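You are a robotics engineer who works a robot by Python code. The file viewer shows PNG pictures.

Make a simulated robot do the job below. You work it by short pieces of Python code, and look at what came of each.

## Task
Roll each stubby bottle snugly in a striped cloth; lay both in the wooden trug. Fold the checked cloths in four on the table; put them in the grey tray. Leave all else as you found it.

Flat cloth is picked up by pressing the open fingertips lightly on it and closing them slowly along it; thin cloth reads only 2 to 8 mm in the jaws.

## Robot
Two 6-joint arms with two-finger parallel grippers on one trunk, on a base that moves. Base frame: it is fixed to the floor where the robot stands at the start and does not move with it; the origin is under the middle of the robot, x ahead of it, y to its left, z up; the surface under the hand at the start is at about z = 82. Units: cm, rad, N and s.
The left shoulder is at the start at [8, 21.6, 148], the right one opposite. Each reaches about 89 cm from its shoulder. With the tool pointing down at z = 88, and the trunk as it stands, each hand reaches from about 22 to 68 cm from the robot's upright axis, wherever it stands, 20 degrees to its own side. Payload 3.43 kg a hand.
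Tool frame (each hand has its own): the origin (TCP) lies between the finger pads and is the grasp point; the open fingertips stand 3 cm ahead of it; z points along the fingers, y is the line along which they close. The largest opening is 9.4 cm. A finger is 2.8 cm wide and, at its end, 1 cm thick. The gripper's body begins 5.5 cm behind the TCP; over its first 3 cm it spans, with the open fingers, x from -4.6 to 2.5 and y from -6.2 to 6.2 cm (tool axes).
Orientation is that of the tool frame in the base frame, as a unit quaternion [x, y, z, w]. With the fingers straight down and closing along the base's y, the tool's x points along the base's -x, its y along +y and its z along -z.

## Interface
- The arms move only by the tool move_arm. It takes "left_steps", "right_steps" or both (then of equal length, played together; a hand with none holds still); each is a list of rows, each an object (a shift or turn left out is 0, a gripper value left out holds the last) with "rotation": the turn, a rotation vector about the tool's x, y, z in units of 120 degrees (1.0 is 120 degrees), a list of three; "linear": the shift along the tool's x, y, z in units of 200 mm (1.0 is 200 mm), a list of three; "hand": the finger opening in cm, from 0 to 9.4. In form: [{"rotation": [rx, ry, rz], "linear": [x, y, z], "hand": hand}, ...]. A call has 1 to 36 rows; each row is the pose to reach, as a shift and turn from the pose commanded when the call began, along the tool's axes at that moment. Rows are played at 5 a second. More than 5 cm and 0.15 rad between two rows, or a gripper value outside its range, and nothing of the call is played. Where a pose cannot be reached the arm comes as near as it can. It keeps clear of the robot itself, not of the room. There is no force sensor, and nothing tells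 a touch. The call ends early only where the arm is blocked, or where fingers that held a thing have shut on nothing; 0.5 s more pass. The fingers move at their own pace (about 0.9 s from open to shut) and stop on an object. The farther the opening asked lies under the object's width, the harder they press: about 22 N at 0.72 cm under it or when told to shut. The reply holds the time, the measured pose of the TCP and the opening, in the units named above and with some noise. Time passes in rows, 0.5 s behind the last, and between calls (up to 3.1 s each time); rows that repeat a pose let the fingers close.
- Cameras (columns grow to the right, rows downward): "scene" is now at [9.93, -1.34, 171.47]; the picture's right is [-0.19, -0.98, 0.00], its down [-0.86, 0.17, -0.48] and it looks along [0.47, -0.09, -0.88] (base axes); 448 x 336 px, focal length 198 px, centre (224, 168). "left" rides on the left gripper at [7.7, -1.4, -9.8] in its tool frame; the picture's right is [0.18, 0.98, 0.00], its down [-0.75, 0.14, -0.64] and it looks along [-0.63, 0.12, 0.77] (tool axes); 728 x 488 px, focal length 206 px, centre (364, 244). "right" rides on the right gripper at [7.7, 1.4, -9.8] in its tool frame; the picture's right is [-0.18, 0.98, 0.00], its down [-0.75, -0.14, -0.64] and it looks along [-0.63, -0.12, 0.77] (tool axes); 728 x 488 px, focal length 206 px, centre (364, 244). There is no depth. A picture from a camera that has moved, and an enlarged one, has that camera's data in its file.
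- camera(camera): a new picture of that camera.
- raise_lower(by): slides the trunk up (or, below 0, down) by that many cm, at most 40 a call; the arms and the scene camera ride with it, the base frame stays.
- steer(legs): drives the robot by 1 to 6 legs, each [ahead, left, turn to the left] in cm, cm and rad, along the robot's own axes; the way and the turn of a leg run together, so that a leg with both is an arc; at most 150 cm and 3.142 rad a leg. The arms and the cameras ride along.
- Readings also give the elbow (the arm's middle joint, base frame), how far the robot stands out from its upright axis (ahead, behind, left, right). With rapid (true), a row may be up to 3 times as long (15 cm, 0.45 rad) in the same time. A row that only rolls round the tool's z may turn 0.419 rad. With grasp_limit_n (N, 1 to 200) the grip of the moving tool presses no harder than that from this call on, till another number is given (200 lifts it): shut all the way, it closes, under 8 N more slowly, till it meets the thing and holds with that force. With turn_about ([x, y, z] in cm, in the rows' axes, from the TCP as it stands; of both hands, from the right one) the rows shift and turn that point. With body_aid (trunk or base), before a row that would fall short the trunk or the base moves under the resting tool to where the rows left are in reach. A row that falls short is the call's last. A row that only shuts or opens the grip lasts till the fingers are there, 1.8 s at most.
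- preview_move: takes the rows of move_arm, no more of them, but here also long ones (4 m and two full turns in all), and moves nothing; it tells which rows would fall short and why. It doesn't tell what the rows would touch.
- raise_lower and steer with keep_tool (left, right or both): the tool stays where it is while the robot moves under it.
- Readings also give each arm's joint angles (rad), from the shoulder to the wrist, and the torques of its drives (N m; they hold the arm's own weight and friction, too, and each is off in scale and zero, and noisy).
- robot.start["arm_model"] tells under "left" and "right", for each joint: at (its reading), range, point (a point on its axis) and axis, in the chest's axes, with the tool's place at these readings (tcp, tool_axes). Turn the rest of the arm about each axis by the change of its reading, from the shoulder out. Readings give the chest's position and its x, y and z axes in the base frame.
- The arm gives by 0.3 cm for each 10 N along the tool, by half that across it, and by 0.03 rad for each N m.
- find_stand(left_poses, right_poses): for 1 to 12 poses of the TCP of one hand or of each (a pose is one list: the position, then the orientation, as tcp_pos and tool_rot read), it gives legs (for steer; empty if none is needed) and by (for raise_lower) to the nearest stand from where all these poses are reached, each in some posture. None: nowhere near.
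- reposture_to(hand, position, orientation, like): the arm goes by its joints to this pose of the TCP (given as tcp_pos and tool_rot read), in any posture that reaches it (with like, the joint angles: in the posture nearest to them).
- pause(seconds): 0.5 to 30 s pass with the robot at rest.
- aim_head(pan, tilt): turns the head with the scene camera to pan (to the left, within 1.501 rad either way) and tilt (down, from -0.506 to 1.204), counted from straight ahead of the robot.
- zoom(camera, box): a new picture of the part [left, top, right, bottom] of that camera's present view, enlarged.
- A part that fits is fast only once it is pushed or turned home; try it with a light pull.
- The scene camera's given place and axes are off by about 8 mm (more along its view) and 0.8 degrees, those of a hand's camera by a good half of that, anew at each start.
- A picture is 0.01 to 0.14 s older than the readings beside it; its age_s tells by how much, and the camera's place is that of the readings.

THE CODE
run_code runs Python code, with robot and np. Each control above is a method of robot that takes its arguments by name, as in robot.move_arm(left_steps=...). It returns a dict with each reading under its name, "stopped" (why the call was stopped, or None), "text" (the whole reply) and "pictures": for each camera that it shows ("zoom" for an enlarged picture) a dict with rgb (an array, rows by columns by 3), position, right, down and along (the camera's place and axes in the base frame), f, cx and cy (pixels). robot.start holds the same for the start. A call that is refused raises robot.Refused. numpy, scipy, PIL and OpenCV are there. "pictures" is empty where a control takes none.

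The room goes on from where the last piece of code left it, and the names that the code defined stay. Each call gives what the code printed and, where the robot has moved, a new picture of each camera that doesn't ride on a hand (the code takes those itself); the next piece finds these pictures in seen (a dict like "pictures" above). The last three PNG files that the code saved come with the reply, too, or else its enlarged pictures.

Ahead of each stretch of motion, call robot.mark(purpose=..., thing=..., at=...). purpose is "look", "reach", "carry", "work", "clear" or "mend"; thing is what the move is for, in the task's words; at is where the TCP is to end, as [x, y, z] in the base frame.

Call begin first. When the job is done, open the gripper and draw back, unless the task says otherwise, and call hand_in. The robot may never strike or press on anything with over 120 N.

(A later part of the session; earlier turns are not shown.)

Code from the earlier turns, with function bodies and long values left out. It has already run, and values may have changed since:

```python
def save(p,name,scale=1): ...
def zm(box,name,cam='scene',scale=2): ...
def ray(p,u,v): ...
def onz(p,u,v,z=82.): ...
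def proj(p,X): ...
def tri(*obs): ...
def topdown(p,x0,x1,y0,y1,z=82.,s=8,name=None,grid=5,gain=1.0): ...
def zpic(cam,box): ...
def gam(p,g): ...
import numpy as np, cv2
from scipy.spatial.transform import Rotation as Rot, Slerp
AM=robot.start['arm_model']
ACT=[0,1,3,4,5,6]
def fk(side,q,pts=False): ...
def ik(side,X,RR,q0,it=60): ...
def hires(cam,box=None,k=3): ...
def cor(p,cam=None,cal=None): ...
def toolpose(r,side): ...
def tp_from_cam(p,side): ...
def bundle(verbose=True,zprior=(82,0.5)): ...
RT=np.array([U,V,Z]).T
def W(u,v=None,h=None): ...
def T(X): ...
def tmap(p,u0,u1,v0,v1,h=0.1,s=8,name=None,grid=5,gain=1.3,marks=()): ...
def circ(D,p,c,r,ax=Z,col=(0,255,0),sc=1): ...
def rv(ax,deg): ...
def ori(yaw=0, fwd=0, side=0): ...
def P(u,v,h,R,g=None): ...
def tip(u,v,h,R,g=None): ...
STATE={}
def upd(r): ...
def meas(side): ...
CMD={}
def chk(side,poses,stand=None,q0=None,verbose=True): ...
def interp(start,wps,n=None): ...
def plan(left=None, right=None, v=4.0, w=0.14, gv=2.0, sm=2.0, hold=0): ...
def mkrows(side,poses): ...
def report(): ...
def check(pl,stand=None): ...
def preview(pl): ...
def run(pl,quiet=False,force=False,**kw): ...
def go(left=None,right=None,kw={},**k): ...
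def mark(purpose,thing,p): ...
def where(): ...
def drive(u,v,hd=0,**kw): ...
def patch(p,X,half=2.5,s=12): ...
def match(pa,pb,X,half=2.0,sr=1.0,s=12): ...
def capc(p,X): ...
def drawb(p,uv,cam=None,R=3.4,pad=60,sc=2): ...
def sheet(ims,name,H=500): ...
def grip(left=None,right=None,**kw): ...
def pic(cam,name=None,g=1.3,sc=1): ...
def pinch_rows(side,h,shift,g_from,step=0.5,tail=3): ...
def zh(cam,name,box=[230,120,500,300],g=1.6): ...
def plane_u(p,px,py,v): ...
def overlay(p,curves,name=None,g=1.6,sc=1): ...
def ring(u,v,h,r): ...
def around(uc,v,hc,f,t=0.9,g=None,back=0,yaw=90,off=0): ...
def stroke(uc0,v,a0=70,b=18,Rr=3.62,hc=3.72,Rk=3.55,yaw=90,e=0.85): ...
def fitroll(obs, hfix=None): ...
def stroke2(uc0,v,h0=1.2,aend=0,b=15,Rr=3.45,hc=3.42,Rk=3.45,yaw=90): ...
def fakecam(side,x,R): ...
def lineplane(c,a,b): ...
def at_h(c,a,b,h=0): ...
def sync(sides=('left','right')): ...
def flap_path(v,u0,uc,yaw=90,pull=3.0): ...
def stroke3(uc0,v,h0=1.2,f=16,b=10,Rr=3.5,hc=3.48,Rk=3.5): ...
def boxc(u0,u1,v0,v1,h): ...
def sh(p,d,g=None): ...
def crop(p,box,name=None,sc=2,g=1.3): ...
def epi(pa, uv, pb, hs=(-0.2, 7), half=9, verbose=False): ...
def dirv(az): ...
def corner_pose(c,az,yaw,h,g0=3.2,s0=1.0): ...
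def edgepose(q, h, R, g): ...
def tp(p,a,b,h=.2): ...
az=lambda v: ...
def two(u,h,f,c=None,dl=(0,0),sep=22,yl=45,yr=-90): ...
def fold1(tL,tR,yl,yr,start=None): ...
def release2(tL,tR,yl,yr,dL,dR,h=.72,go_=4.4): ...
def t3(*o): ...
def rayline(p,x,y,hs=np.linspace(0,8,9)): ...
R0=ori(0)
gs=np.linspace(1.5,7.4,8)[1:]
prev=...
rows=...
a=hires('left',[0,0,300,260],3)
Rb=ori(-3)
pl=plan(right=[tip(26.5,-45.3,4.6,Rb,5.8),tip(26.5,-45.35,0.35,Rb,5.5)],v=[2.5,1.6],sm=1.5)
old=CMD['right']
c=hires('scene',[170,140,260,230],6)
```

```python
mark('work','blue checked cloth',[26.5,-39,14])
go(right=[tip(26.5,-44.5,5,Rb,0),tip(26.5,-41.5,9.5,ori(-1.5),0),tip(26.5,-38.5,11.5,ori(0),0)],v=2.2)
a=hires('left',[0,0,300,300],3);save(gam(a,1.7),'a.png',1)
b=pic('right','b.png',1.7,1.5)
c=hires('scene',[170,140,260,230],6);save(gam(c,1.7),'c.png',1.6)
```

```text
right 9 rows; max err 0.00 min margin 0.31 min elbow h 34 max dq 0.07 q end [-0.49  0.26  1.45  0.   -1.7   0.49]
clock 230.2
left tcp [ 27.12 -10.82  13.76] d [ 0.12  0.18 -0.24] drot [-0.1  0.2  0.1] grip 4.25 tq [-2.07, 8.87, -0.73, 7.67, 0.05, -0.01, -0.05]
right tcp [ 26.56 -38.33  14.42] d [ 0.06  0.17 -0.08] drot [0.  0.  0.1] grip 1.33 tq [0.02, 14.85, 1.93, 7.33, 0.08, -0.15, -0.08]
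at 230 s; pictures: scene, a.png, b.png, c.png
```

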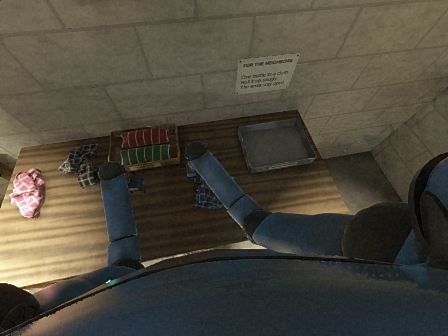

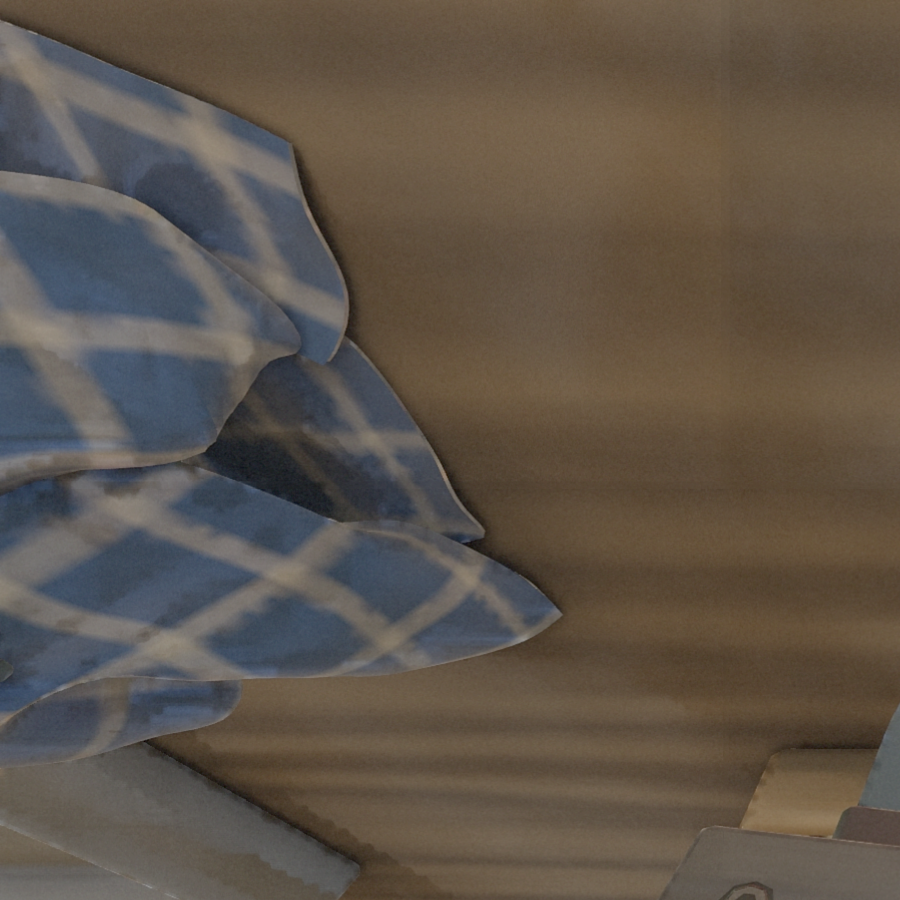

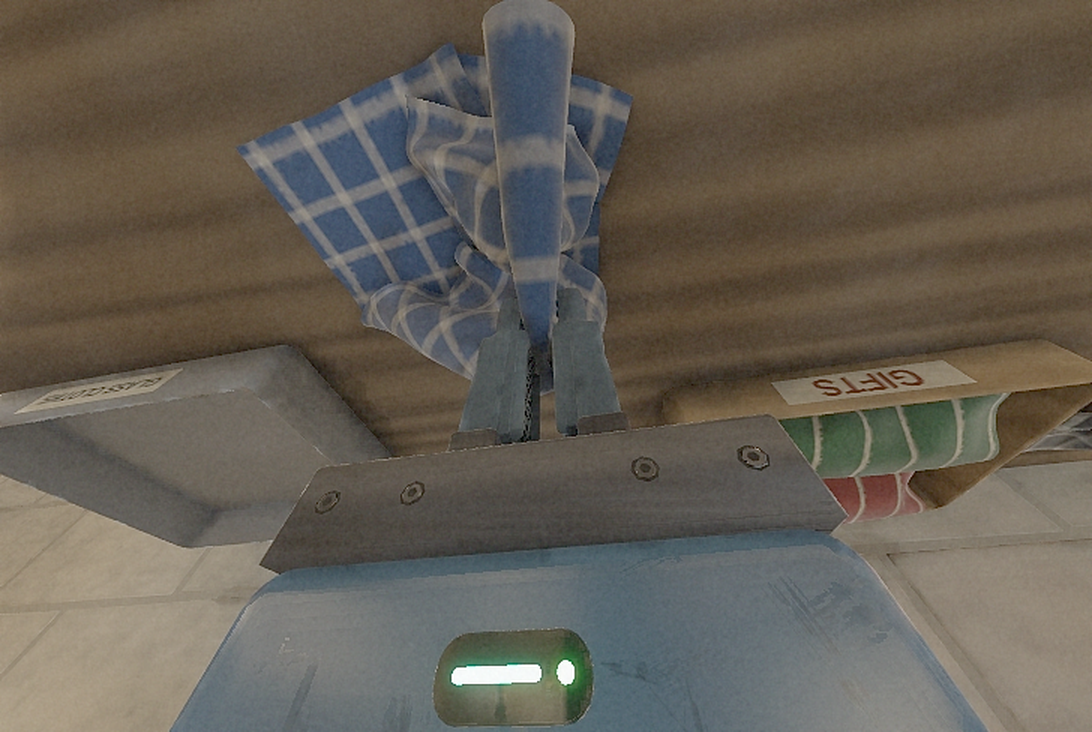

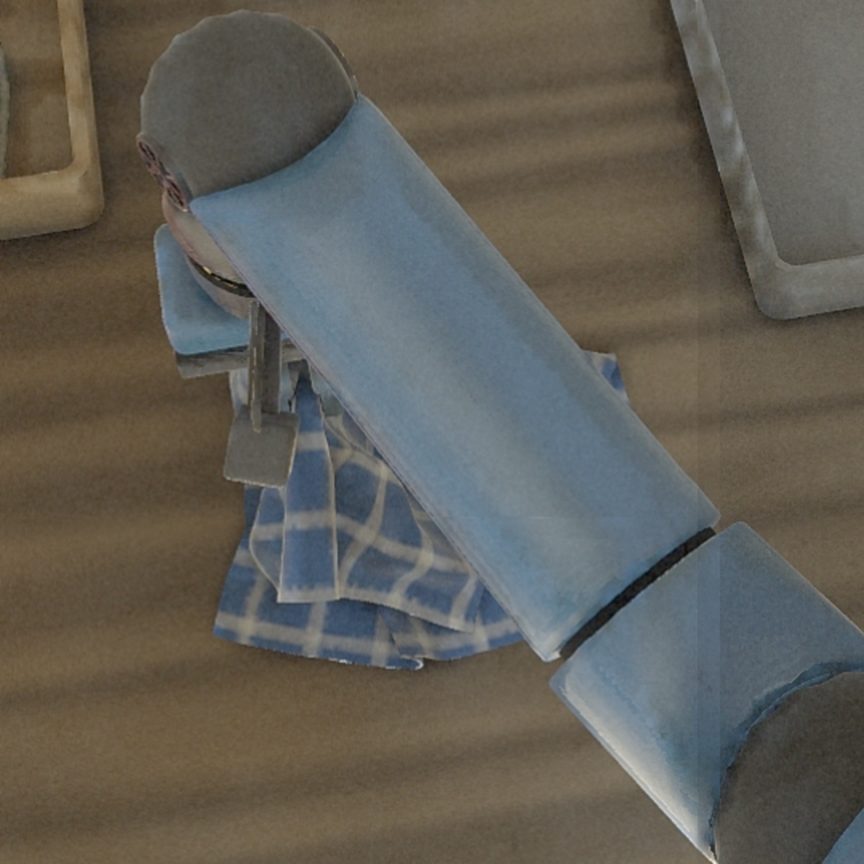

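```python
print(np.array(AM['left']['range'])[ACT].round(2).tolist());print(np.array(AM['right']['range'])[ACT].round(2).tolist())
print('q',np.array(STATE['left_joint angles']),np.array(STATE['right_joint angles']),STATE['stands out'])
def seq(side,poses,stand,q0=None,n=6):
    # follow a path with interpolation, print way-point joints
    ps=[poses[0]]
    for a,b in zip(poses[:-1],poses[1:]):
        S=Slerp([0,1],Rot.from_matrix([a[1],b[1]]))
        ps+=[(a[0]+(b[0]-a[0])*t,S(t).as_matrix(),0) for t in np.linspace(0,1,n+1)[1:]]
    o=chk(side,ps,stand,q0,verbose=False)
    for i in range(0,len(ps),n):
        sl=o[max(0,i-n+1):i+1]
        print('  ',side[0],ps[i][0].round(1),o[i][0][ACT].round(2),'err %.2f mg %.2f dq %.2f'%(max(a[1] for a in sl),min(a[2] for a in sl),max(a[4] for a in sl)),'elb',o[i][3].round(0))
    return o[-1][0]
for yl,yr in((-90,90),(90,-90)):
    print(yl,yr)
    seq('left',[CMD['left'],tip(22,-32.5,6,ori(yl/2)),tip(22,-32.5,.3,ori(yl)),tip(24,-32,20,ori(yl,20)),tip(27,-32,39,ori(yl,46))],None)
    seq('right',[CMD['right'],tip(19,-54.5,6,ori(yr/2)),tip(19,-54.5,.3,ori(yr)),tip(24,-55,20,ori(yr,20)),tip(27,-55,39,ori(yr,46))],None)
```

```text
[[-1.87, 1.87], [-1.15, 2.16], [0.03, 2.57], [-2.86, 2.86], [-2.01, 2.01], [-3.0, 3.0]]
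[[-1.87, 1.87], [-1.15, 2.16], [0.03, 2.57], [-2.86, 2.86], [-2.01, 2.01], [-3.0, 3.0]]
q [ 0.15  0.05  0.    1.68  0.02 -1.6  -0.32] [-0.49  0.26  0.    1.44 -0.   -1.7   0.49] [53.0, 37.0, 36.0, 36.0]
-90 90
   l [ 27. -11.  14.] [ 0.14  0.05  1.69  0.02 -1.6  -0.32] err 0.00 mg 0.41 dq 0.01 elb [ -7. -16.  33.]
   l [ 22.  -32.5   9. ] [-0.43  0.08  1.5  -0.   -1.58 -0.35] err 0.00 mg 0.41 dq 0.10 elb [ -7. -19.  33.]
   l [ 22.  -32.5   3.3] [-0.43  0.12  1.28 -0.   -1.39 -1.14] err 0.00 mg 0.46 dq 0.13 elb [ -6. -20.  33.]
   l [ 23.  -32.   22.8] [-0.5  -0.04  2.03 -0.16 -1.69 -1.12] err 0.00 mg 0.32 dq 0.17 elb [-11. -17.  32.]
   l [ 24.8 -32.   41.1] [-0.6   0.04  2.43 -0.42 -1.75 -1.21] err 0.00 mg 0.13 dq 0.08 elb [ -9. -19.  33.]
   r [ 26.5 -38.5  14.5] [-0.49  0.25  1.45 -0.   -1.7   0.49] err 0.00 mg 0.31 dq 0.00 elb [ -2. -54.  35.]
   r [ 19.  -54.5   9. ] [-0.15 -0.09  1.69 -0.   -1.6  -0.63] err 0.00 mg 0.31 dq 0.20 elb [-12. -59.  32.]
   r [ 19.  -54.5   3.3] [-0.15 -0.06  1.48 -0.   -1.42 -1.42] err 0.00 mg 0.44 dq 0.13 elb [-11. -59.  32.]
   r [ 23.  -55.   22.8] [-0.15 -0.13  2.13 -0.05 -1.65 -1.43] err 0.00 mg 0.35 dq 0.14 elb [-14. -60.  32.]
   r [ 24.8 -55.   41.1] [-0.19 -0.07  2.56 -0.14 -1.7  -1.45] err 0.00 mg 0.01 dq 0.09 elb [-12. -59.  32.]
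90 -90
   l [ 27. -11.  14.] [ 0.14  0.05  1.69  0.02 -1.6  -0.32] err 0.00 mg 0.41 dq 0.01 elb [ -7. -16.  33.]
   l [ 22.  -32.5   9. ] [-0.43  0.08  1.5  -0.   -1.58  1.22] err 0.00 mg 0.40 dq 0.26 elb [ -7. -19.  33.]
   l [ 22.  -32.5   3.3] [-0.43  0.12  1.28 -0.   -1.39  2.  ] err 0.00 mg 0.46 dq 0.13 elb [ -6. -20.  33.]
   l [ 23.  -32.   22.8] [-0.5  -0.04  2.03 -0.16 -1.69  2.02] err 0.00 mg 0.32 dq 0.17 elb [-11. -17.  32.]
   l [ 24.8 -32.   41.1] [-0.6   0.04  2.43 -0.42 -1.75  1.93] err 0.00 mg 0.13 dq 0.08 elb [ -9. -19.  33.]
   r [ 26.5 -38.5  14.5] [-0.49  0.25  1.45 -0.   -1.7   0.49] err 0.00 mg 0.31 dq 0.00 elb [ -2. -54.  35.]
   r [ 19.  -54.5   9. ] [-0.15 -0.09  1.69 -0.   -1.6   0.94] err 0.00 mg 0.31 dq 0.09 elb [-12. -59.  32.]
   r [ 19.  -54.5   3.3] [-0.15 -0.06  1.48 -0.   -1.42  1.73] err 0.00 mg 0.44 dq 0.13 elb [-11. -59.  32.]
   r [ 23.  -55.   22.8] [-0.15 -0.13  2.13 -0.05 -1.65  1.71] err 0.00 mg 0.35 dq 0.14 elb [-14. -60.  32.]
   r [ 24.8 -55.   41.1] [-0.19 -0.07  2.56 -0.14 -1.7   1.69] err 0.00 mg 0.01 dq 0.09 elb [-12. -59.  32.]
at 230 s; pictures: none, as the robot has not moved
```

```python
print('L corner',tp(a,292,145,.3),'edge',tp(a,0,18,.3),tp(a,348,300,.3))
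print('R corner',tp(b,238/1.5,148/1.5,.3),'hem',tp(b,350/1.5,95/1.5,.3),'side',tp(b,330/1.5,268/1.5,.3))
mark('mend','blue checked cloth',[19,-53,9])
go(right=[tip(30,-42,7.5,ori(0),0),tip(33,-43,4.5,ori(0),0),tip(33,-43,4.5,ori(0),4.2),tip(32,-44,11,ori(10),4.2),tip(22,-52,8,ori(75),4.2)],
   left=[None,None,None,tip(25,-17,10,ori(-30,4),4.2),tip(22,-29,8,ori(-80),4.2)],v=[2.5,2,2,2.5,3],w=.2,gv=1.5,sm=1.5) if False else None
pl=plan(right=[tip(30,-42,7.5,ori(0),0),tip(33,-43,4.5,ori(0),0),tip(33,-43,4.5,ori(0),4.2),tip(32,-44,11,ori(10),4.2),tip(22,-53,8,ori(80),4.2)],
   left=[None,None,None,tip(25,-17,10,ori(-30,4),4.2),tip(22,-29,8,ori(-85),4.2)],v=[2.5,2,2,2.5,3],w=.14,gv=1.5,sm=1.5)
run(pl)
A1=hires('left',None,2);B1=hires('right',None,2)
save(gam(A1,1.7),'a.png',.8);save(gam(B1,1.7),'b.png',.8)
C1=hires('scene',[150,130,280,230],6);save(gam(C1,1.7),'c.png',1.2)
```

```text
L corner [ 19.91 -31.86   0.3 ] edge [ 17.79 -36.62   0.3 ] [ 23.31 -33.43   0.3 ]
R corner [ 17.71 -55.89   0.3 ] hem [ 16.75 -47.69   0.3 ] side [ 25.62 -55.12   0.3 ]
left 21 rows; max err 0.00 min margin 0.35 min elbow h 32 max dq 0.07 q end [-0.35  0.04  1.61 -0.   -1.65 -1.14]
right 21 rows; max err 0.01 min margin 0.32 min elbow h 32 max dq 0.16 q end [-0.18 -0.    1.66 -0.   -1.66 -1.21]
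clock 235.0
left tcp [ 22.12 -28.82  10.83] d [ 0.12  0.18 -0.17] drot [-0.2  0.4  0.1] grip 4.25 tq [-1.77, 8.58, -0.58, 7.32, 0.09, -0.19, 0.07]
right tcp [ 22.09 -52.89  10.88] d [ 0.09  0.11 -0.12] drot [0.  0.2 0.3] grip 4.11 tq [-0.1, 10.52, 1.95, 6.75, -0.12, -0.11, -0.06]
at 235 s; pictures: scene, a.png, b.png, c.png
```

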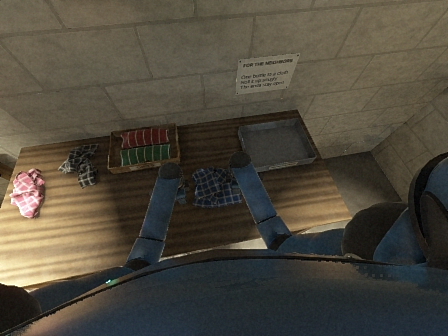

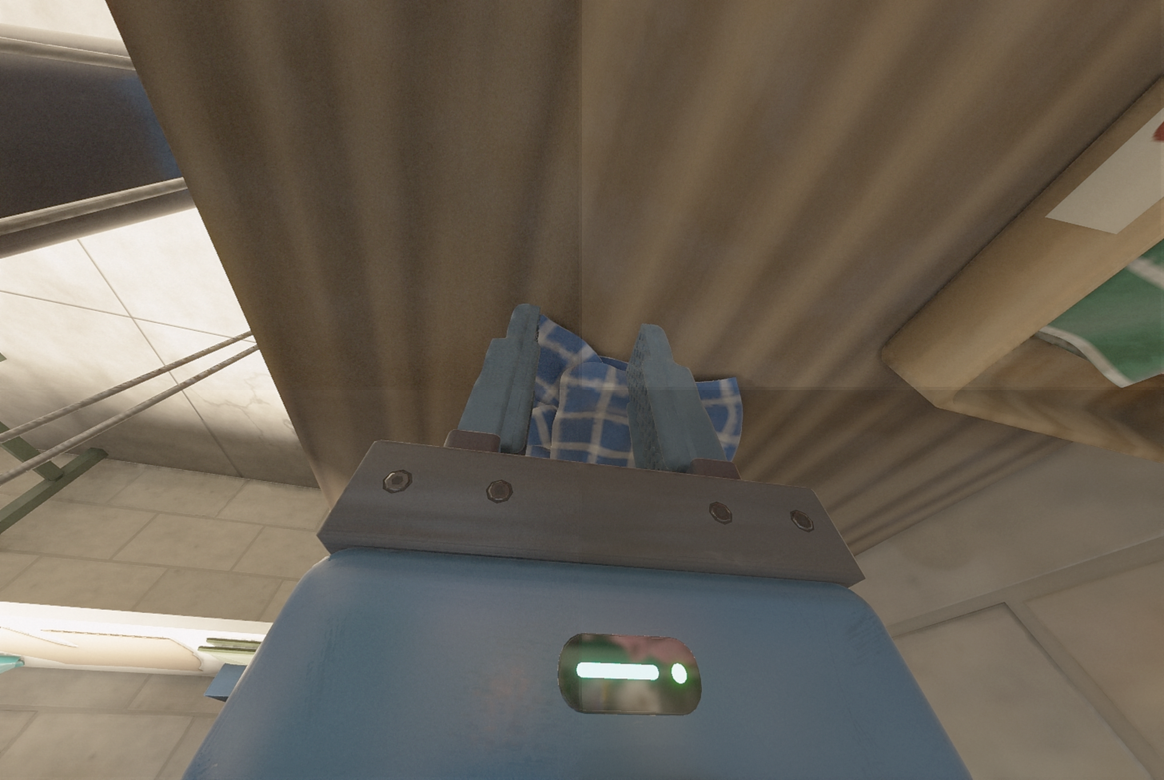

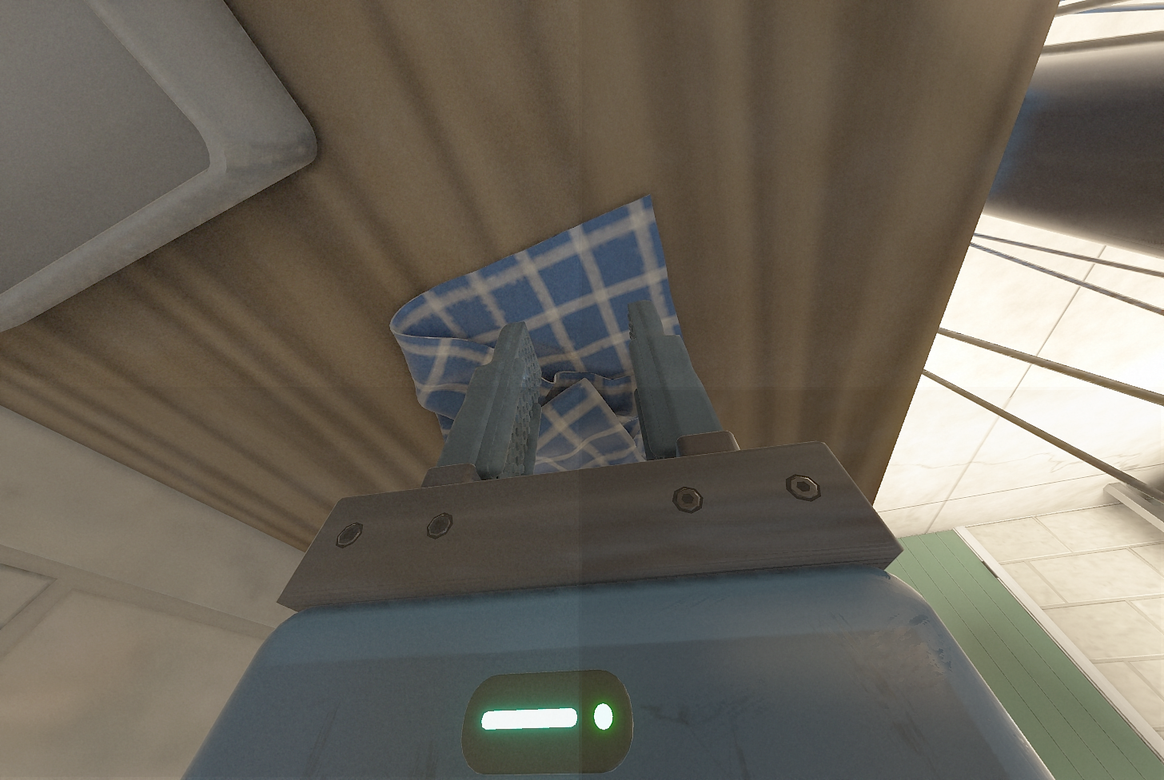

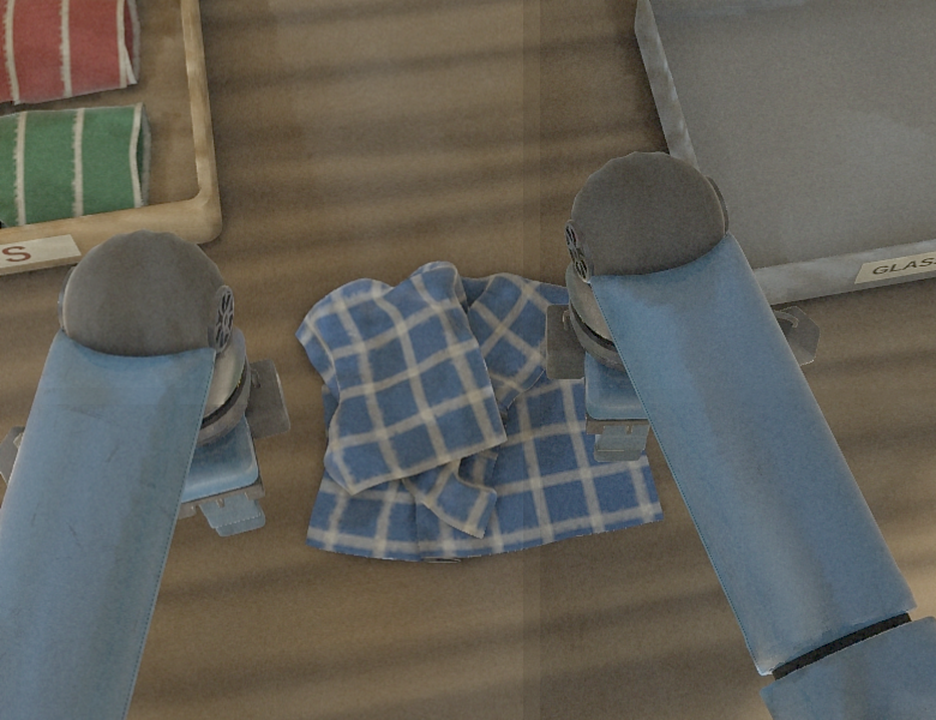

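```python
A1=hires('left',[280,160,500,320],4);B1=hires('right',[220,90,470,320],4)
tmap(A1,14,30,-44,-28,0.3,40,'a.png',grid=2,gain=1.7)
tmap(B1,14,30,-60,-44,0.3,40,'b.png',grid=2,gain=1.7)
tmap(C1,12,40,-60,-26,0.3,24,'c.png',grid=2,gain=1.7);
```

```text
at 235 s; pictures: a.png, b.png, c.png
```

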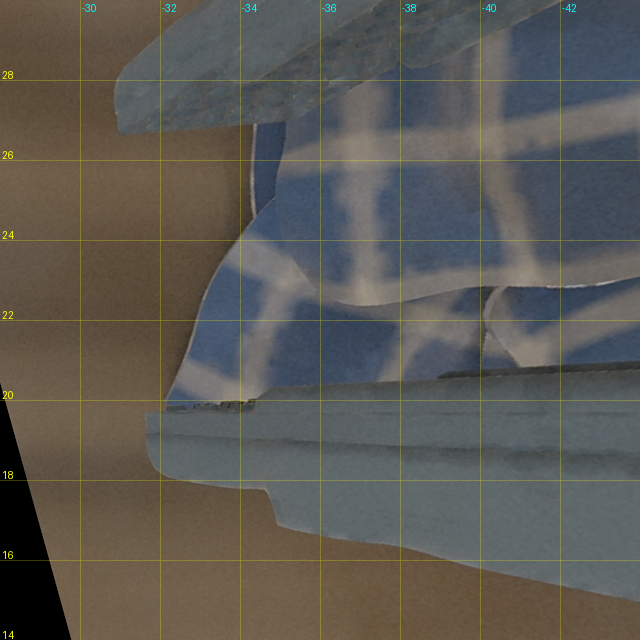

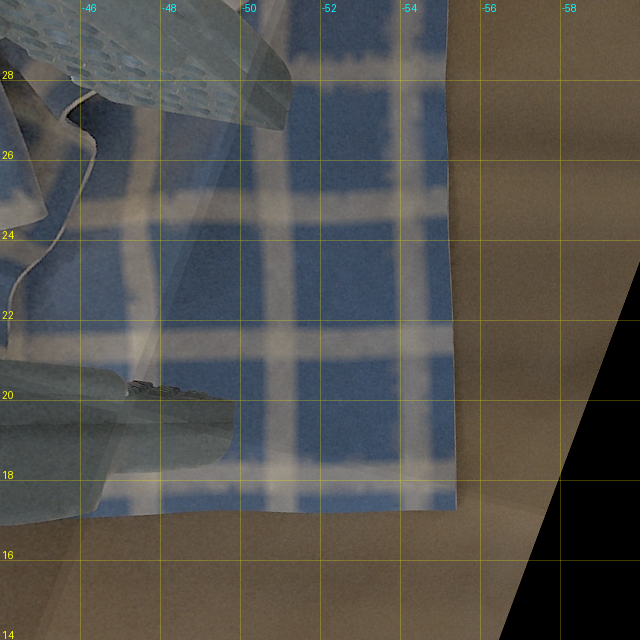

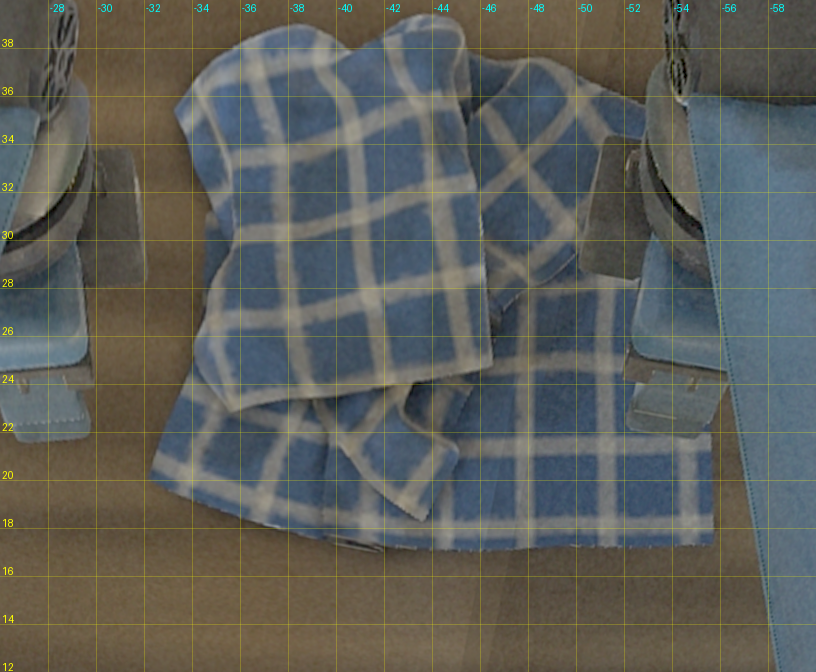

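```python
def corner_grasp(c,azn,tsign,g=3.6,ins=0.7,side=1.6):
    n=dirv(azn);t=dirv(azn+90*tsign)
    X=np.array([c[0],c[1],0.])+n*(ins+g/2)+t*side
    return X,n
print(dirv(0),dirv(90))
XL,nL=corner_grasp((19.85,-32.1),-21.7,-1,side=1.5);XR,nR=corner_grasp((17.25,-55.4),1,1)
RL=ori(-111.7);RR=ori(91)
print(XL,XR)
mark('reach','blue checked cloth',[XL[0],XL[1],3.3])
pl=plan(left=[tip(*(XL-1.8*nL+[0,0,3.0]),RL,3.6),tip(*(XL-1.5*nL+[0,0,1.1]),RL,3.6),tip(*(XL+[0,0,.85]),RL,3.6),tip(*(XL+[0,0,.25]),RL,3.6)],
        right=[tip(*(XR+[0,0,3.5]),RR,3.6),tip(*(XR+[0,0,1.8]),RR,3.6),tip(*(XR+[0,0,.85]),RR,3.6),tip(*(XR+[0,0,.2]),RR,3.6)],v=[2.5,1.5,1.0,.6],sm=1.2)
def add_pinch(pl,spec,step=.6,tail=2):
    # spec: side -> (TCP h, shift, opening)
    add={}
    for s,(h,shf,g) in spec.items():
        old=CMD[s];CMD[s]=pl[s][-1];add[s]=pinch_rows(s,h,shf,g,step,tail);CMD[s]=old
    n=max(len(x) for x in add.values())
    for s in pl:
        x=add.get(s,[]);last=x[-1] if x else pl[s][-1]
        pl[s]=pl[s]+x+[last]*(n-len(x))
    return pl
add_pinch(pl,{'left':(3.25,1.8*nL,3.6),'right':(3.2,1.8*nR,3.6)})
run(pl,grasp_limit_n=14)
a=pic('left','a.png',1.7,1.3);b=pic('right','b.png',1.7,1.3)
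```

```text
[1. 0. 0.] [0. 1. 0.]
[ 21.62 -34.42   0.  ] [ 19.72 -53.76   0.  ]
left 17 rows; max err 0.01 min margin 0.37 min elbow h 33 max dq 0.09 q end [-0.48  0.19  1.18  0.   -1.37 -1.47]
right 17 rows; max err 0.01 min margin 0.36 min elbow h 32 max dq 0.06 q end [-0.17  0.01  1.4  -0.   -1.41 -1.42]
clock 244.1
left tcp [ 23.42 -34.93   3.54] d [0.13 0.15 0.29] drot [-0.4  0.  -0.1] grip 0.27 tq [-1.64, 8.12, -0.41, 5.27, -0.1, 0.34, 0.05]
right tcp [ 21.47 -53.55   3.41] d [-0.05  0.17  0.21] drot [-0.2  0.1  0.2] grip 0.27 tq [-0.43, 7.23, 1.84, 5.37, -0.1, 0.17, -0.03]
at 244 s; pictures: scene, a.png, b.png
```

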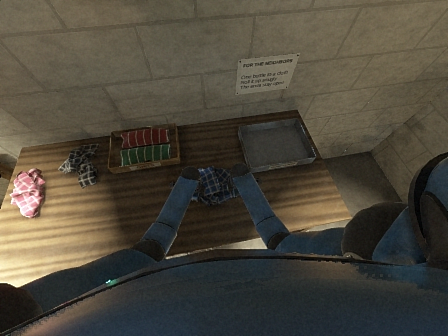

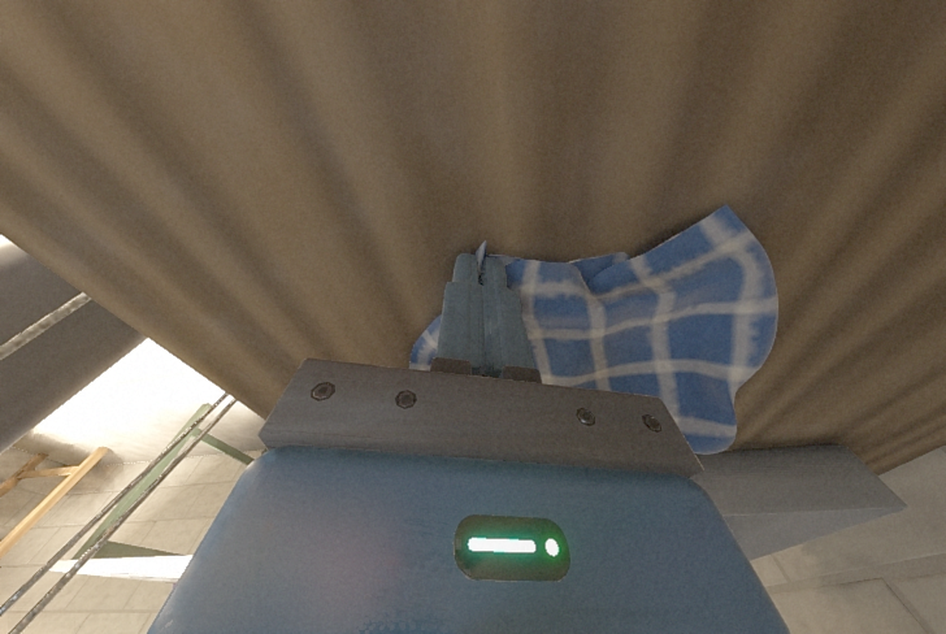

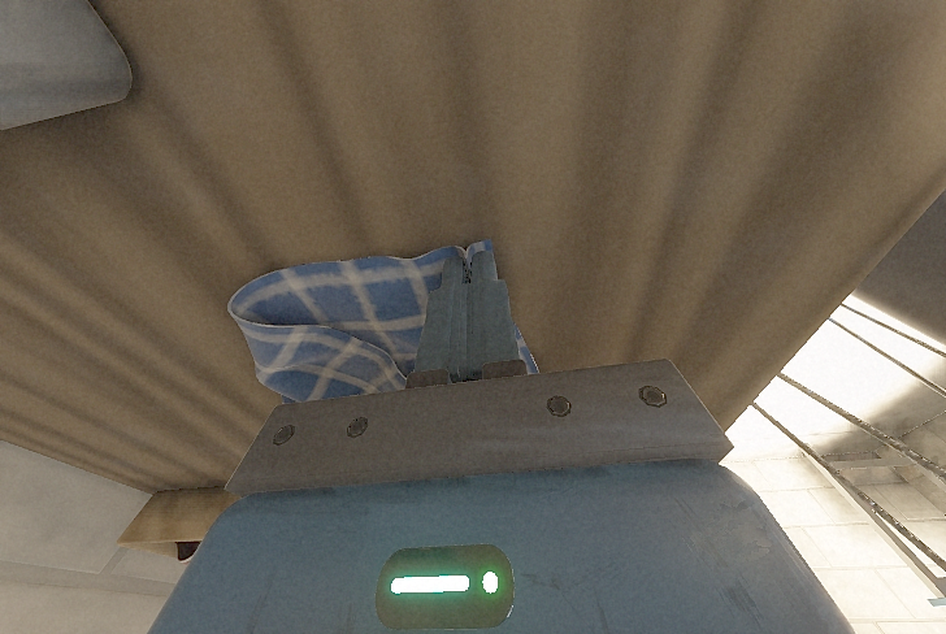

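```python
mark('work','blue checked cloth',[27,-26,41])
def both(u,h,f,c,sep=24.6,dl=(0,0),g=0): return tip(u+dl[0],c+sep/2,h+dl[1],ori(-90,f),g),tip(u,c-sep/2,h,ori(90,f),g)
w=[(tip(23,-34.2,4,ori(-106),0),tip(21.5,-54,4,ori(91),0)),both(21.5,13,10,-43,23.5),both(24,26,28,-40.5),both(28,39.5,46,-38.2)]
go(left=[x[0] for x in w],right=[x[1] for x in w],v=[2,3,3.5,3.5])
a=pic('left','a.png',1.7,1.3);b=pic('right','b.png',1.7,1.3)
c=hires('scene',[90,90,300,260],4);save(gam(c,1.7),'c.png',1.2)
```

```text
left 15 rows; max err 0.00 min margin 0.08 min elbow h 32 max dq 0.15 q end [-0.37  0.01  2.49 -0.27 -1.73 -1.35]
right 15 rows; max err 0.00 min margin 0.07 min elbow h 32 max dq 0.12 q end [-0.35  0.01  2.5  -0.25 -1.73 -1.36]
clock 247.7
left tcp [ 26.   -25.58  41.42] d [ 0.16  0.32 -0.16] drot [-0.4  0.2 -0. ] grip 0.27 tq [-2.47, 6.37, -0.9, 6.18, -0.21, 0.79, 0.0]
right tcp [ 25.96 -50.35  41.48] d [ 0.12  0.15 -0.1 ] drot [0.1 0.  0.1] grip 0.27 tq [-0.07, 8.62, 1.9, 5.75, -0.34, 0.45, -0.05]
at 249 s; pictures: scene, a.png, b.png, c.png
```

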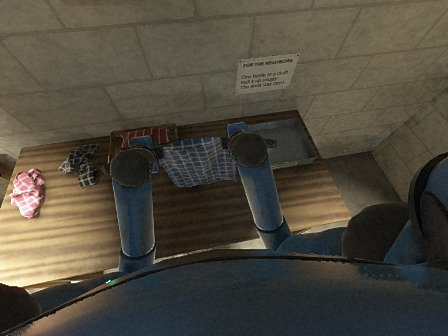

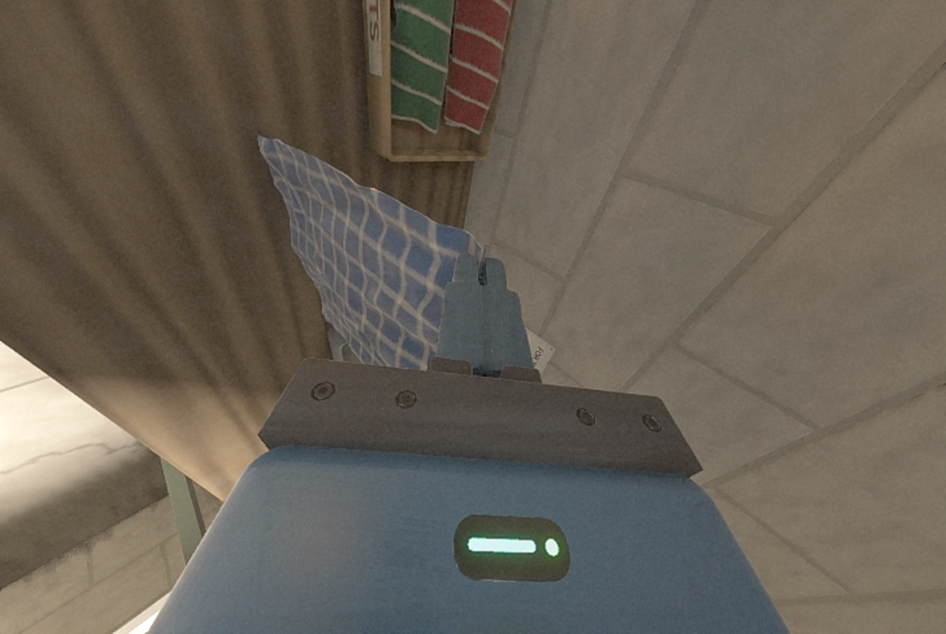

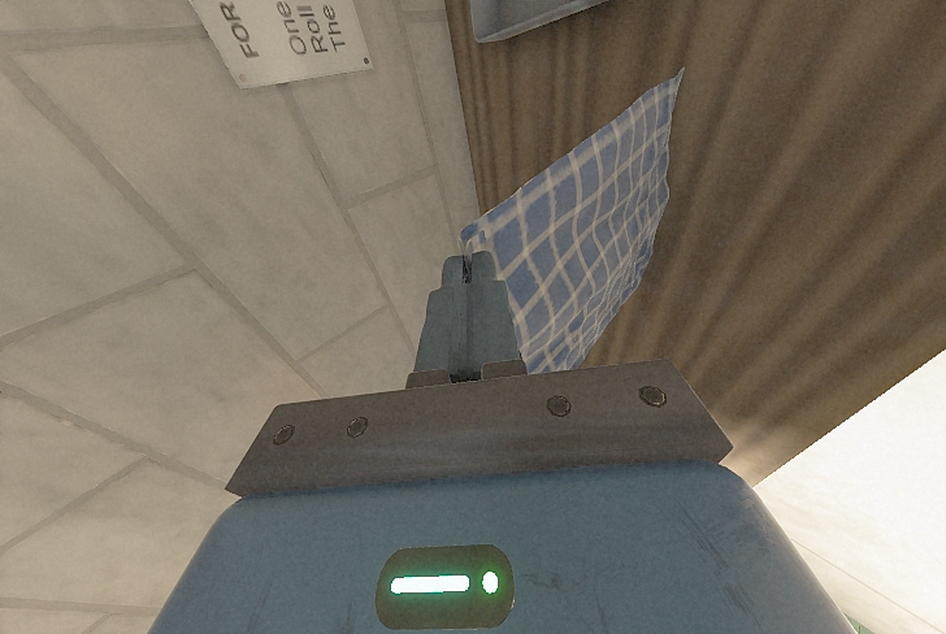

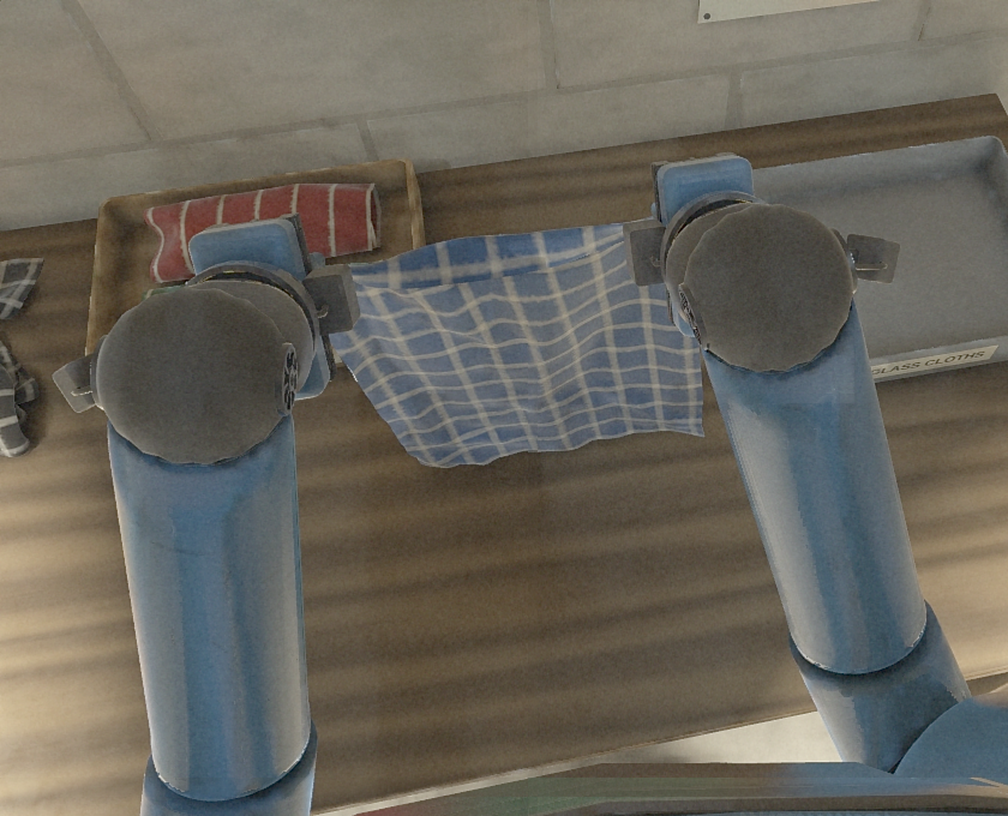

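```python
vc=-57
for st in ((-50,vc,150.3),(-46,vc,150.3),(-46,vc,140)):
    print('stand',st)
    w=[both(st[0]+49.2,39.5,46,vc),both(-3,36.5,46,vc),both(-3,30,40,vc),both(8,28,42,vc),both(20,21,44,vc),both(29,13,45,vc),both(15,14,25,vc),both(6,9.5,8,vc),both(.7,.8,0,vc)]
    ql=seq('left',[x[0] for x in w]+[tip(5,vc+8,8,ori(-45)),tip(15.3,vc,.25,ori(0)),tip(15.3,vc-6,13,ori(0)),tip(15.3,vc+6,1,ori(0,0,-42))],st)
    qr=seq('right',[w[-1][1],tip(-6,vc-8,5,ori(90,30)),tip(-.4,vc,.4,ori(90,60))],st,q0=chk('right',[x[1] for x in w],st,verbose=False)[-1][0])
```

```text
stand (-50, -57, 150.3)
   l [ -3.  -44.7  41.6] [-0.36  0.01  2.49 -0.26 -1.73 -1.36] err 0.00 mg 0.07 dq 0.01 elb [-38. -37.  32.]
   l [ -5.2 -44.7  38.6] [-0.4  -0.11  2.5  -0.28 -1.62 -1.3 ] err 0.01 mg 0.06 dq 0.02 elb [-42. -35.  32.]
   l [ -4.9 -44.7  32.3] [-0.37 -0.16  2.36 -0.23 -1.54 -1.28] err 0.00 mg 0.09 dq 0.02 elb [-44. -35.  32.]
   l [  6.  -44.7  30.2] [-0.26  0.07  2.03 -0.18 -1.38 -1.34] err 0.00 mg 0.25 dq 0.06 elb [-36. -37.  33.]
   l [ 17.9 -44.7  23.2] [-0.2   0.32  1.45 -0.16 -1.02 -1.34] err 0.00 mg 0.62 dq 0.11 elb [-28. -38.  35.]
   l [ 26.9 -44.7  15.1] [-0.17  0.71  0.53 -0.26 -0.47 -1.21] err 0.01 mg 0.49 dq 0.27 elb [-16. -40.  44.]
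   l [ 13.7 -44.7  16.7] [-0.19  0.35  1.31 -0.09 -1.24 -1.37] err 0.01 mg 0.73 dq 0.24 elb [-26. -39.  36.]
   l [  5.6 -44.7  12.5] [-0.2   0.29  1.33 -0.03 -1.48 -1.37] err 0.00 mg 0.52 dq 0.05 elb [-29. -38.  35.]
   l [  0.7 -44.7   3.8] [-0.21  0.28  1.07  0.   -1.35 -1.36] err 0.00 mg 0.54 dq 0.05 elb [-29. -38.  35.]
   l [  5. -49.  11.] [-0.28  0.4   1.13  0.   -1.53 -0.5 ] err 0.00 mg 0.48 dq 0.14 elb [-25. -40.  37.]
   l [ 15.3 -57.    3.2] [-0.36  0.73  0.43  0.   -1.15  0.36] err 7.52 mg 0.24 dq 0.44 elb [-17. -45.  44.]
   l [ 15.3 -63.   16. ] [-0.45  0.9   0.43  0.   -1.32  0.45] err 6.61 mg 0.40 dq 0.03 elb [-14. -49.  49.]
   l [ 15.3 -49.    3.2] [ 0.    0.65  0.43  0.7  -1.17 -0.28] err 7.46 mg 0.40 dq 0.13 elb [-17. -35.  42.]
   r [  0.7 -69.3   3.8] [-0.21  0.28  1.07 -0.   -1.35 -1.36] err 0.00 mg 0.65 dq 0.00 elb [-29. -76.  35.]
   r [ -7.5 -65.    7.6] [-0.51 -0.19  1.66 -0.29 -1.02 -0.96] err 0.00 mg 0.68 dq 0.16 elb [-45. -80.  32.]
   r [ -3.  -57.    1.9] [-0.79  0.06  0.93 -1.43 -0.67  0.29] err 0.01 mg 0.90 dq 0.30 elb [-38. -74.  33.]
stand (-46, -57, 150.3)
   l [  1.  -44.7  41.6] [-0.36  0.01  2.49 -0.26 -1.73 -1.36] err 0.00 mg 0.07 dq 0.01 elb [-34. -37.  32.]
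   l [ -5.2 -44.7  38.6] [-0.47 -0.22  2.57 -0.33 -1.63 -1.25] err 1.39 mg 0.00 dq 0.04 elb [-42. -33.  32.]
   l [ -4.9 -44.7  32.3] [-0.43 -0.27  2.46 -0.27 -1.54 -1.22] err 0.41 mg 0.00 dq 0.02 elb [-44. -33.  33.]
   l [  6.  -44.7  30.2] [-0.3  -0.03  2.14 -0.2  -1.4  -1.31] err 0.00 mg 0.16 dq 0.06 elb [-36. -36.  32.]
   l [ 17.9 -44.7  23.2] [-0.22  0.2   1.61 -0.17 -1.06 -1.33] err 0.00 mg 0.50 dq 0.10 elb [-27. -38.  34.]
   l [ 26.9 -44.7  15.1] [-0.18  0.5   0.91 -0.22 -0.64 -1.27] err 0.00 mg 0.87 dq 0.16 elb [-18. -39.  39.]
   l [ 13.7 -44.7  16.7] [-0.21  0.24  1.48 -0.09 -1.29 -1.35] err 0.00 mg 0.71 dq 0.13 elb [-26. -38.  34.]
   l [  5.6 -44.7  12.5] [-0.22  0.17  1.49 -0.03 -1.53 -1.35] err 0.00 mg 0.48 dq 0.04 elb [-28. -38.  34.]
   l [  0.7 -44.7   3.8] [-0.23  0.15  1.25  0.   -1.4  -1.34] err 0.00 mg 0.50 dq 0.05 elb [-29. -38.  33.]
   l [  5. -49.  11.] [-0.3   0.27  1.31  0.   -1.59 -0.48] err 0.00 mg 0.42 dq 0.14 elb [-25. -39.  35.]
   l [ 15.3 -57.    3.2] [-0.38  0.7   0.43  0.   -1.13  0.38] err 4.67 mg 0.38 dq 0.38 elb [-14. -45.  43.]
   l [ 15.3 -63.   16. ] [-0.48  1.07  0.03  0.   -1.09  0.48] err 3.72 mg 0.00 dq 0.40 elb [ -8. -51.  54.]
   l [ 15.3 -49.    3.2] [ 0.    0.79  0.03 -2.3   1.   -3.  ] err 78.29 mg 0.00 dq 3.00 elb [-10. -35.  46.]
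   r [  0.7 -69.3   3.8] [-0.23  0.15  1.25 -0.   -1.4  -1.34] err 0.00 mg 0.61 dq 0.00 elb [-29. -76.  33.]
   r [ -7.5 -65.    7.6] [-0.59 -0.29  1.74 -0.33 -1.03 -0.87] err 0.00 mg 0.65 dq 0.13 elb [-44. -82.  33.]
   r [ -3.  -57.    1.9] [-0.9  -0.03  1.03 -1.38 -0.76  0.29] err 0.01 mg 0.88 dq 0.25 elb [-36. -76.  32.]
stand (-46, -57, 140)
   l [  1.  -44.7  41.6] [-0.37  0.35  2.57 -0.31 -2.01 -1.48] err 3.60 mg 0.00 dq 0.34 elb [-23. -41.  26.]
   l [ -5.2 -44.7  38.6] [-0.47  0.12  2.57 -0.38 -2.01 -1.43] err 5.95 mg 0.00 dq 0.04 elb [-31. -39.  23.]
   l [ -4.9 -44.7  32.3] [-0.43 -0.01  2.57 -0.3  -1.97 -1.35] err 5.57 mg 0.00 dq 0.03 elb [-35. -37.  22.]
   l [  6.  -44.7  30.2] [-0.3   0.15  2.32 -0.2  -1.75 -1.38] err 1.09 mg 0.00 dq 0.06 elb [-29. -38.  23.]
   l [ 17.9 -44.7  23.2] [-0.22  0.28  1.83 -0.15 -1.36 -1.38] err 0.00 mg 0.32 dq 0.09 elb [-25. -38.  25.]
   l [ 26.9 -44.7  15.1] [-0.18  0.46  1.3  -0.15 -0.98 -1.36] err 0.00 mg 0.70 dq 0.11 elb [-19. -39.  27.]
   l [ 13.7 -44.7  16.7] [-0.21  0.29  1.73 -0.09 -1.6  -1.38] err 0.00 mg 0.41 dq 0.11 elb [-24. -38.  25.]
   l [  5.6 -44.7  12.5] [-0.22  0.21  1.77 -0.03 -1.84 -1.36] err 0.00 mg 0.17 dq 0.04 elb [-27. -38.  24.]
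   l [  0.7 -44.7   3.8] [-0.23  0.12  1.62  0.   -1.74 -1.34] err 0.00 mg 0.18 dq 0.03 elb [-30. -37.  23.]
   l [  5. -49.  11.] [-0.3   0.29  1.61  0.   -1.9  -0.48] err 0.00 mg 0.10 dq 0.14 elb [-25. -40.  25.]
   l [ 15.3 -57.    3.2] [-0.38  0.75  0.61  0.   -1.35  0.38] err 0.01 mg 0.17 dq 0.28 elb [-13. -46.  34.]
   l [ 15.3 -63.   16. ] [-0.48  0.78  0.95  0.   -1.73  0.48] err 0.00 mg 0.28 dq 0.10 elb [-13. -48.  35.]
   l [ 15.3 -49.    3.2] [ 0.    0.61  0.68  0.75 -1.37 -0.19] err 0.01 mg 0.33 dq 0.21 elb [-14. -35.  31.]
   r [  0.7 -69.3   3.8] [-0.23  0.12  1.62 -0.   -1.74 -1.34] err 0.00 mg 0.27 dq 0.00 elb [-30. -77.  23.]
   r [ -7.5 -65.    7.6] [-0.59 -0.31  2.08 -0.29 -1.33 -0.98] err 0.00 mg 0.32 dq 0.11 elb [-44. -83.  23.]
   r [ -3.  -57.    1.9] [-0.9  -0.18  1.55 -1.05 -0.89 -0.18] err 0.00 mg 0.55 dq 0.17 elb [-40. -81.  22.]
at 249 s; pictures: none, as the robot has not moved
```

```python
print('start in table frame',T(np.array([0,0,0.])), 'RT',RT.round(3))
print([k for k in robot.start.keys()])
print(robot.start['text'][:1500])
save(gam(robot.start['pictures']['scene'],1.4),'a.png',2)
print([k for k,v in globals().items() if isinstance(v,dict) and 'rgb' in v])
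```

```text
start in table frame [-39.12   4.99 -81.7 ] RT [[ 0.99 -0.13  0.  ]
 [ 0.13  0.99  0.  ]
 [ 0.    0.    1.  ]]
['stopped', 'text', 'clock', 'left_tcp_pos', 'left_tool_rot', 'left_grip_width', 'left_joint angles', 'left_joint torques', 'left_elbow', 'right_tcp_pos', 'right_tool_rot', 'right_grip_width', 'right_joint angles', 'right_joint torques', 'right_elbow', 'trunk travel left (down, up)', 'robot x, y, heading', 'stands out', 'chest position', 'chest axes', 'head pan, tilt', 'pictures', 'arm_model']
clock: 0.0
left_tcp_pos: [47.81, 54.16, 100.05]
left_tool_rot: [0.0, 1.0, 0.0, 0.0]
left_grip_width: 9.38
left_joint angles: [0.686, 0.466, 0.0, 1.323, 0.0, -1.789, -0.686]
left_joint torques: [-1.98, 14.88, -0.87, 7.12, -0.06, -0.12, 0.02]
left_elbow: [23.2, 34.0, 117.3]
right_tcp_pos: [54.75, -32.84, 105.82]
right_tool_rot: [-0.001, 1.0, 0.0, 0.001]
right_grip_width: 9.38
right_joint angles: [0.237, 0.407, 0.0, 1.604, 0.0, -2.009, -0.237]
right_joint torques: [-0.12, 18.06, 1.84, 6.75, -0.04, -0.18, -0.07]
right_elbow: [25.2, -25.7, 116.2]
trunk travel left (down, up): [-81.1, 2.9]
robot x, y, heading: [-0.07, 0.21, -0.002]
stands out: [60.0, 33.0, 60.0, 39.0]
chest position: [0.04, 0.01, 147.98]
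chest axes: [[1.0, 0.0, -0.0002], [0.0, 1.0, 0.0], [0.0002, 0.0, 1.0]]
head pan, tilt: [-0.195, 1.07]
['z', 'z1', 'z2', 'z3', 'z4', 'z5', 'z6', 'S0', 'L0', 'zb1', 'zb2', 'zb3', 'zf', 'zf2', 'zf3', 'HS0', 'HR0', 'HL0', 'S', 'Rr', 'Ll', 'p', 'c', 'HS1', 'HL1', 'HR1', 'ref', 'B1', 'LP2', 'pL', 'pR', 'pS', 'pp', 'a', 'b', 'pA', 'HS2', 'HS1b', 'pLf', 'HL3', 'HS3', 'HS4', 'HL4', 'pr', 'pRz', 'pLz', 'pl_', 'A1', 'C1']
at 249 s; pictures: a.png
```

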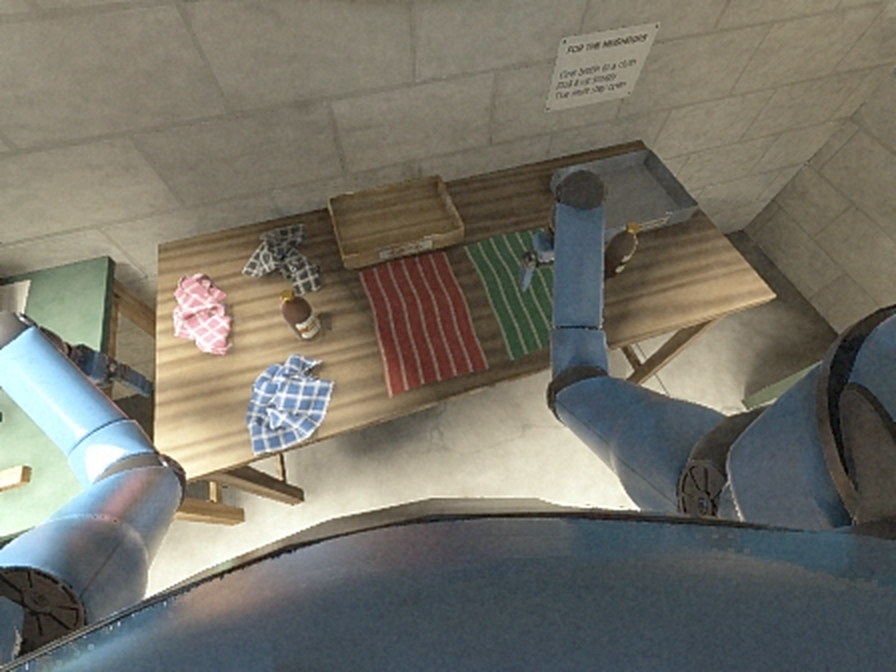

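```python
S=robot.start['pictures']['scene'];S['cam']='scene'
for z in (0,45,80):
    print(z,T(onz(S,372,201,z)).round(0),T(onz(S,405,183,z)).round(0))
print('wall corner',T(onz(S,372,115,0)).round(0),T(onz(S,420,168,0)).round(0))
for k in ('left','right'):
    if k in robot.start['pictures']: save(gam(robot.start['pictures'][k],1.4),k+'.png',1.3)
```

```text
0 [ -15. -144.  -82.] [ -10. -185.  -82.]
45 [ -19. -105.  -37.] [ -15. -136.  -37.]
80 [-22. -76.  -2.] [-19. -98.  -2.]
wall corner [  72. -212.  -82.] [  -2. -211.  -82.]
at 249 s; pictures: left.png, right.png
```

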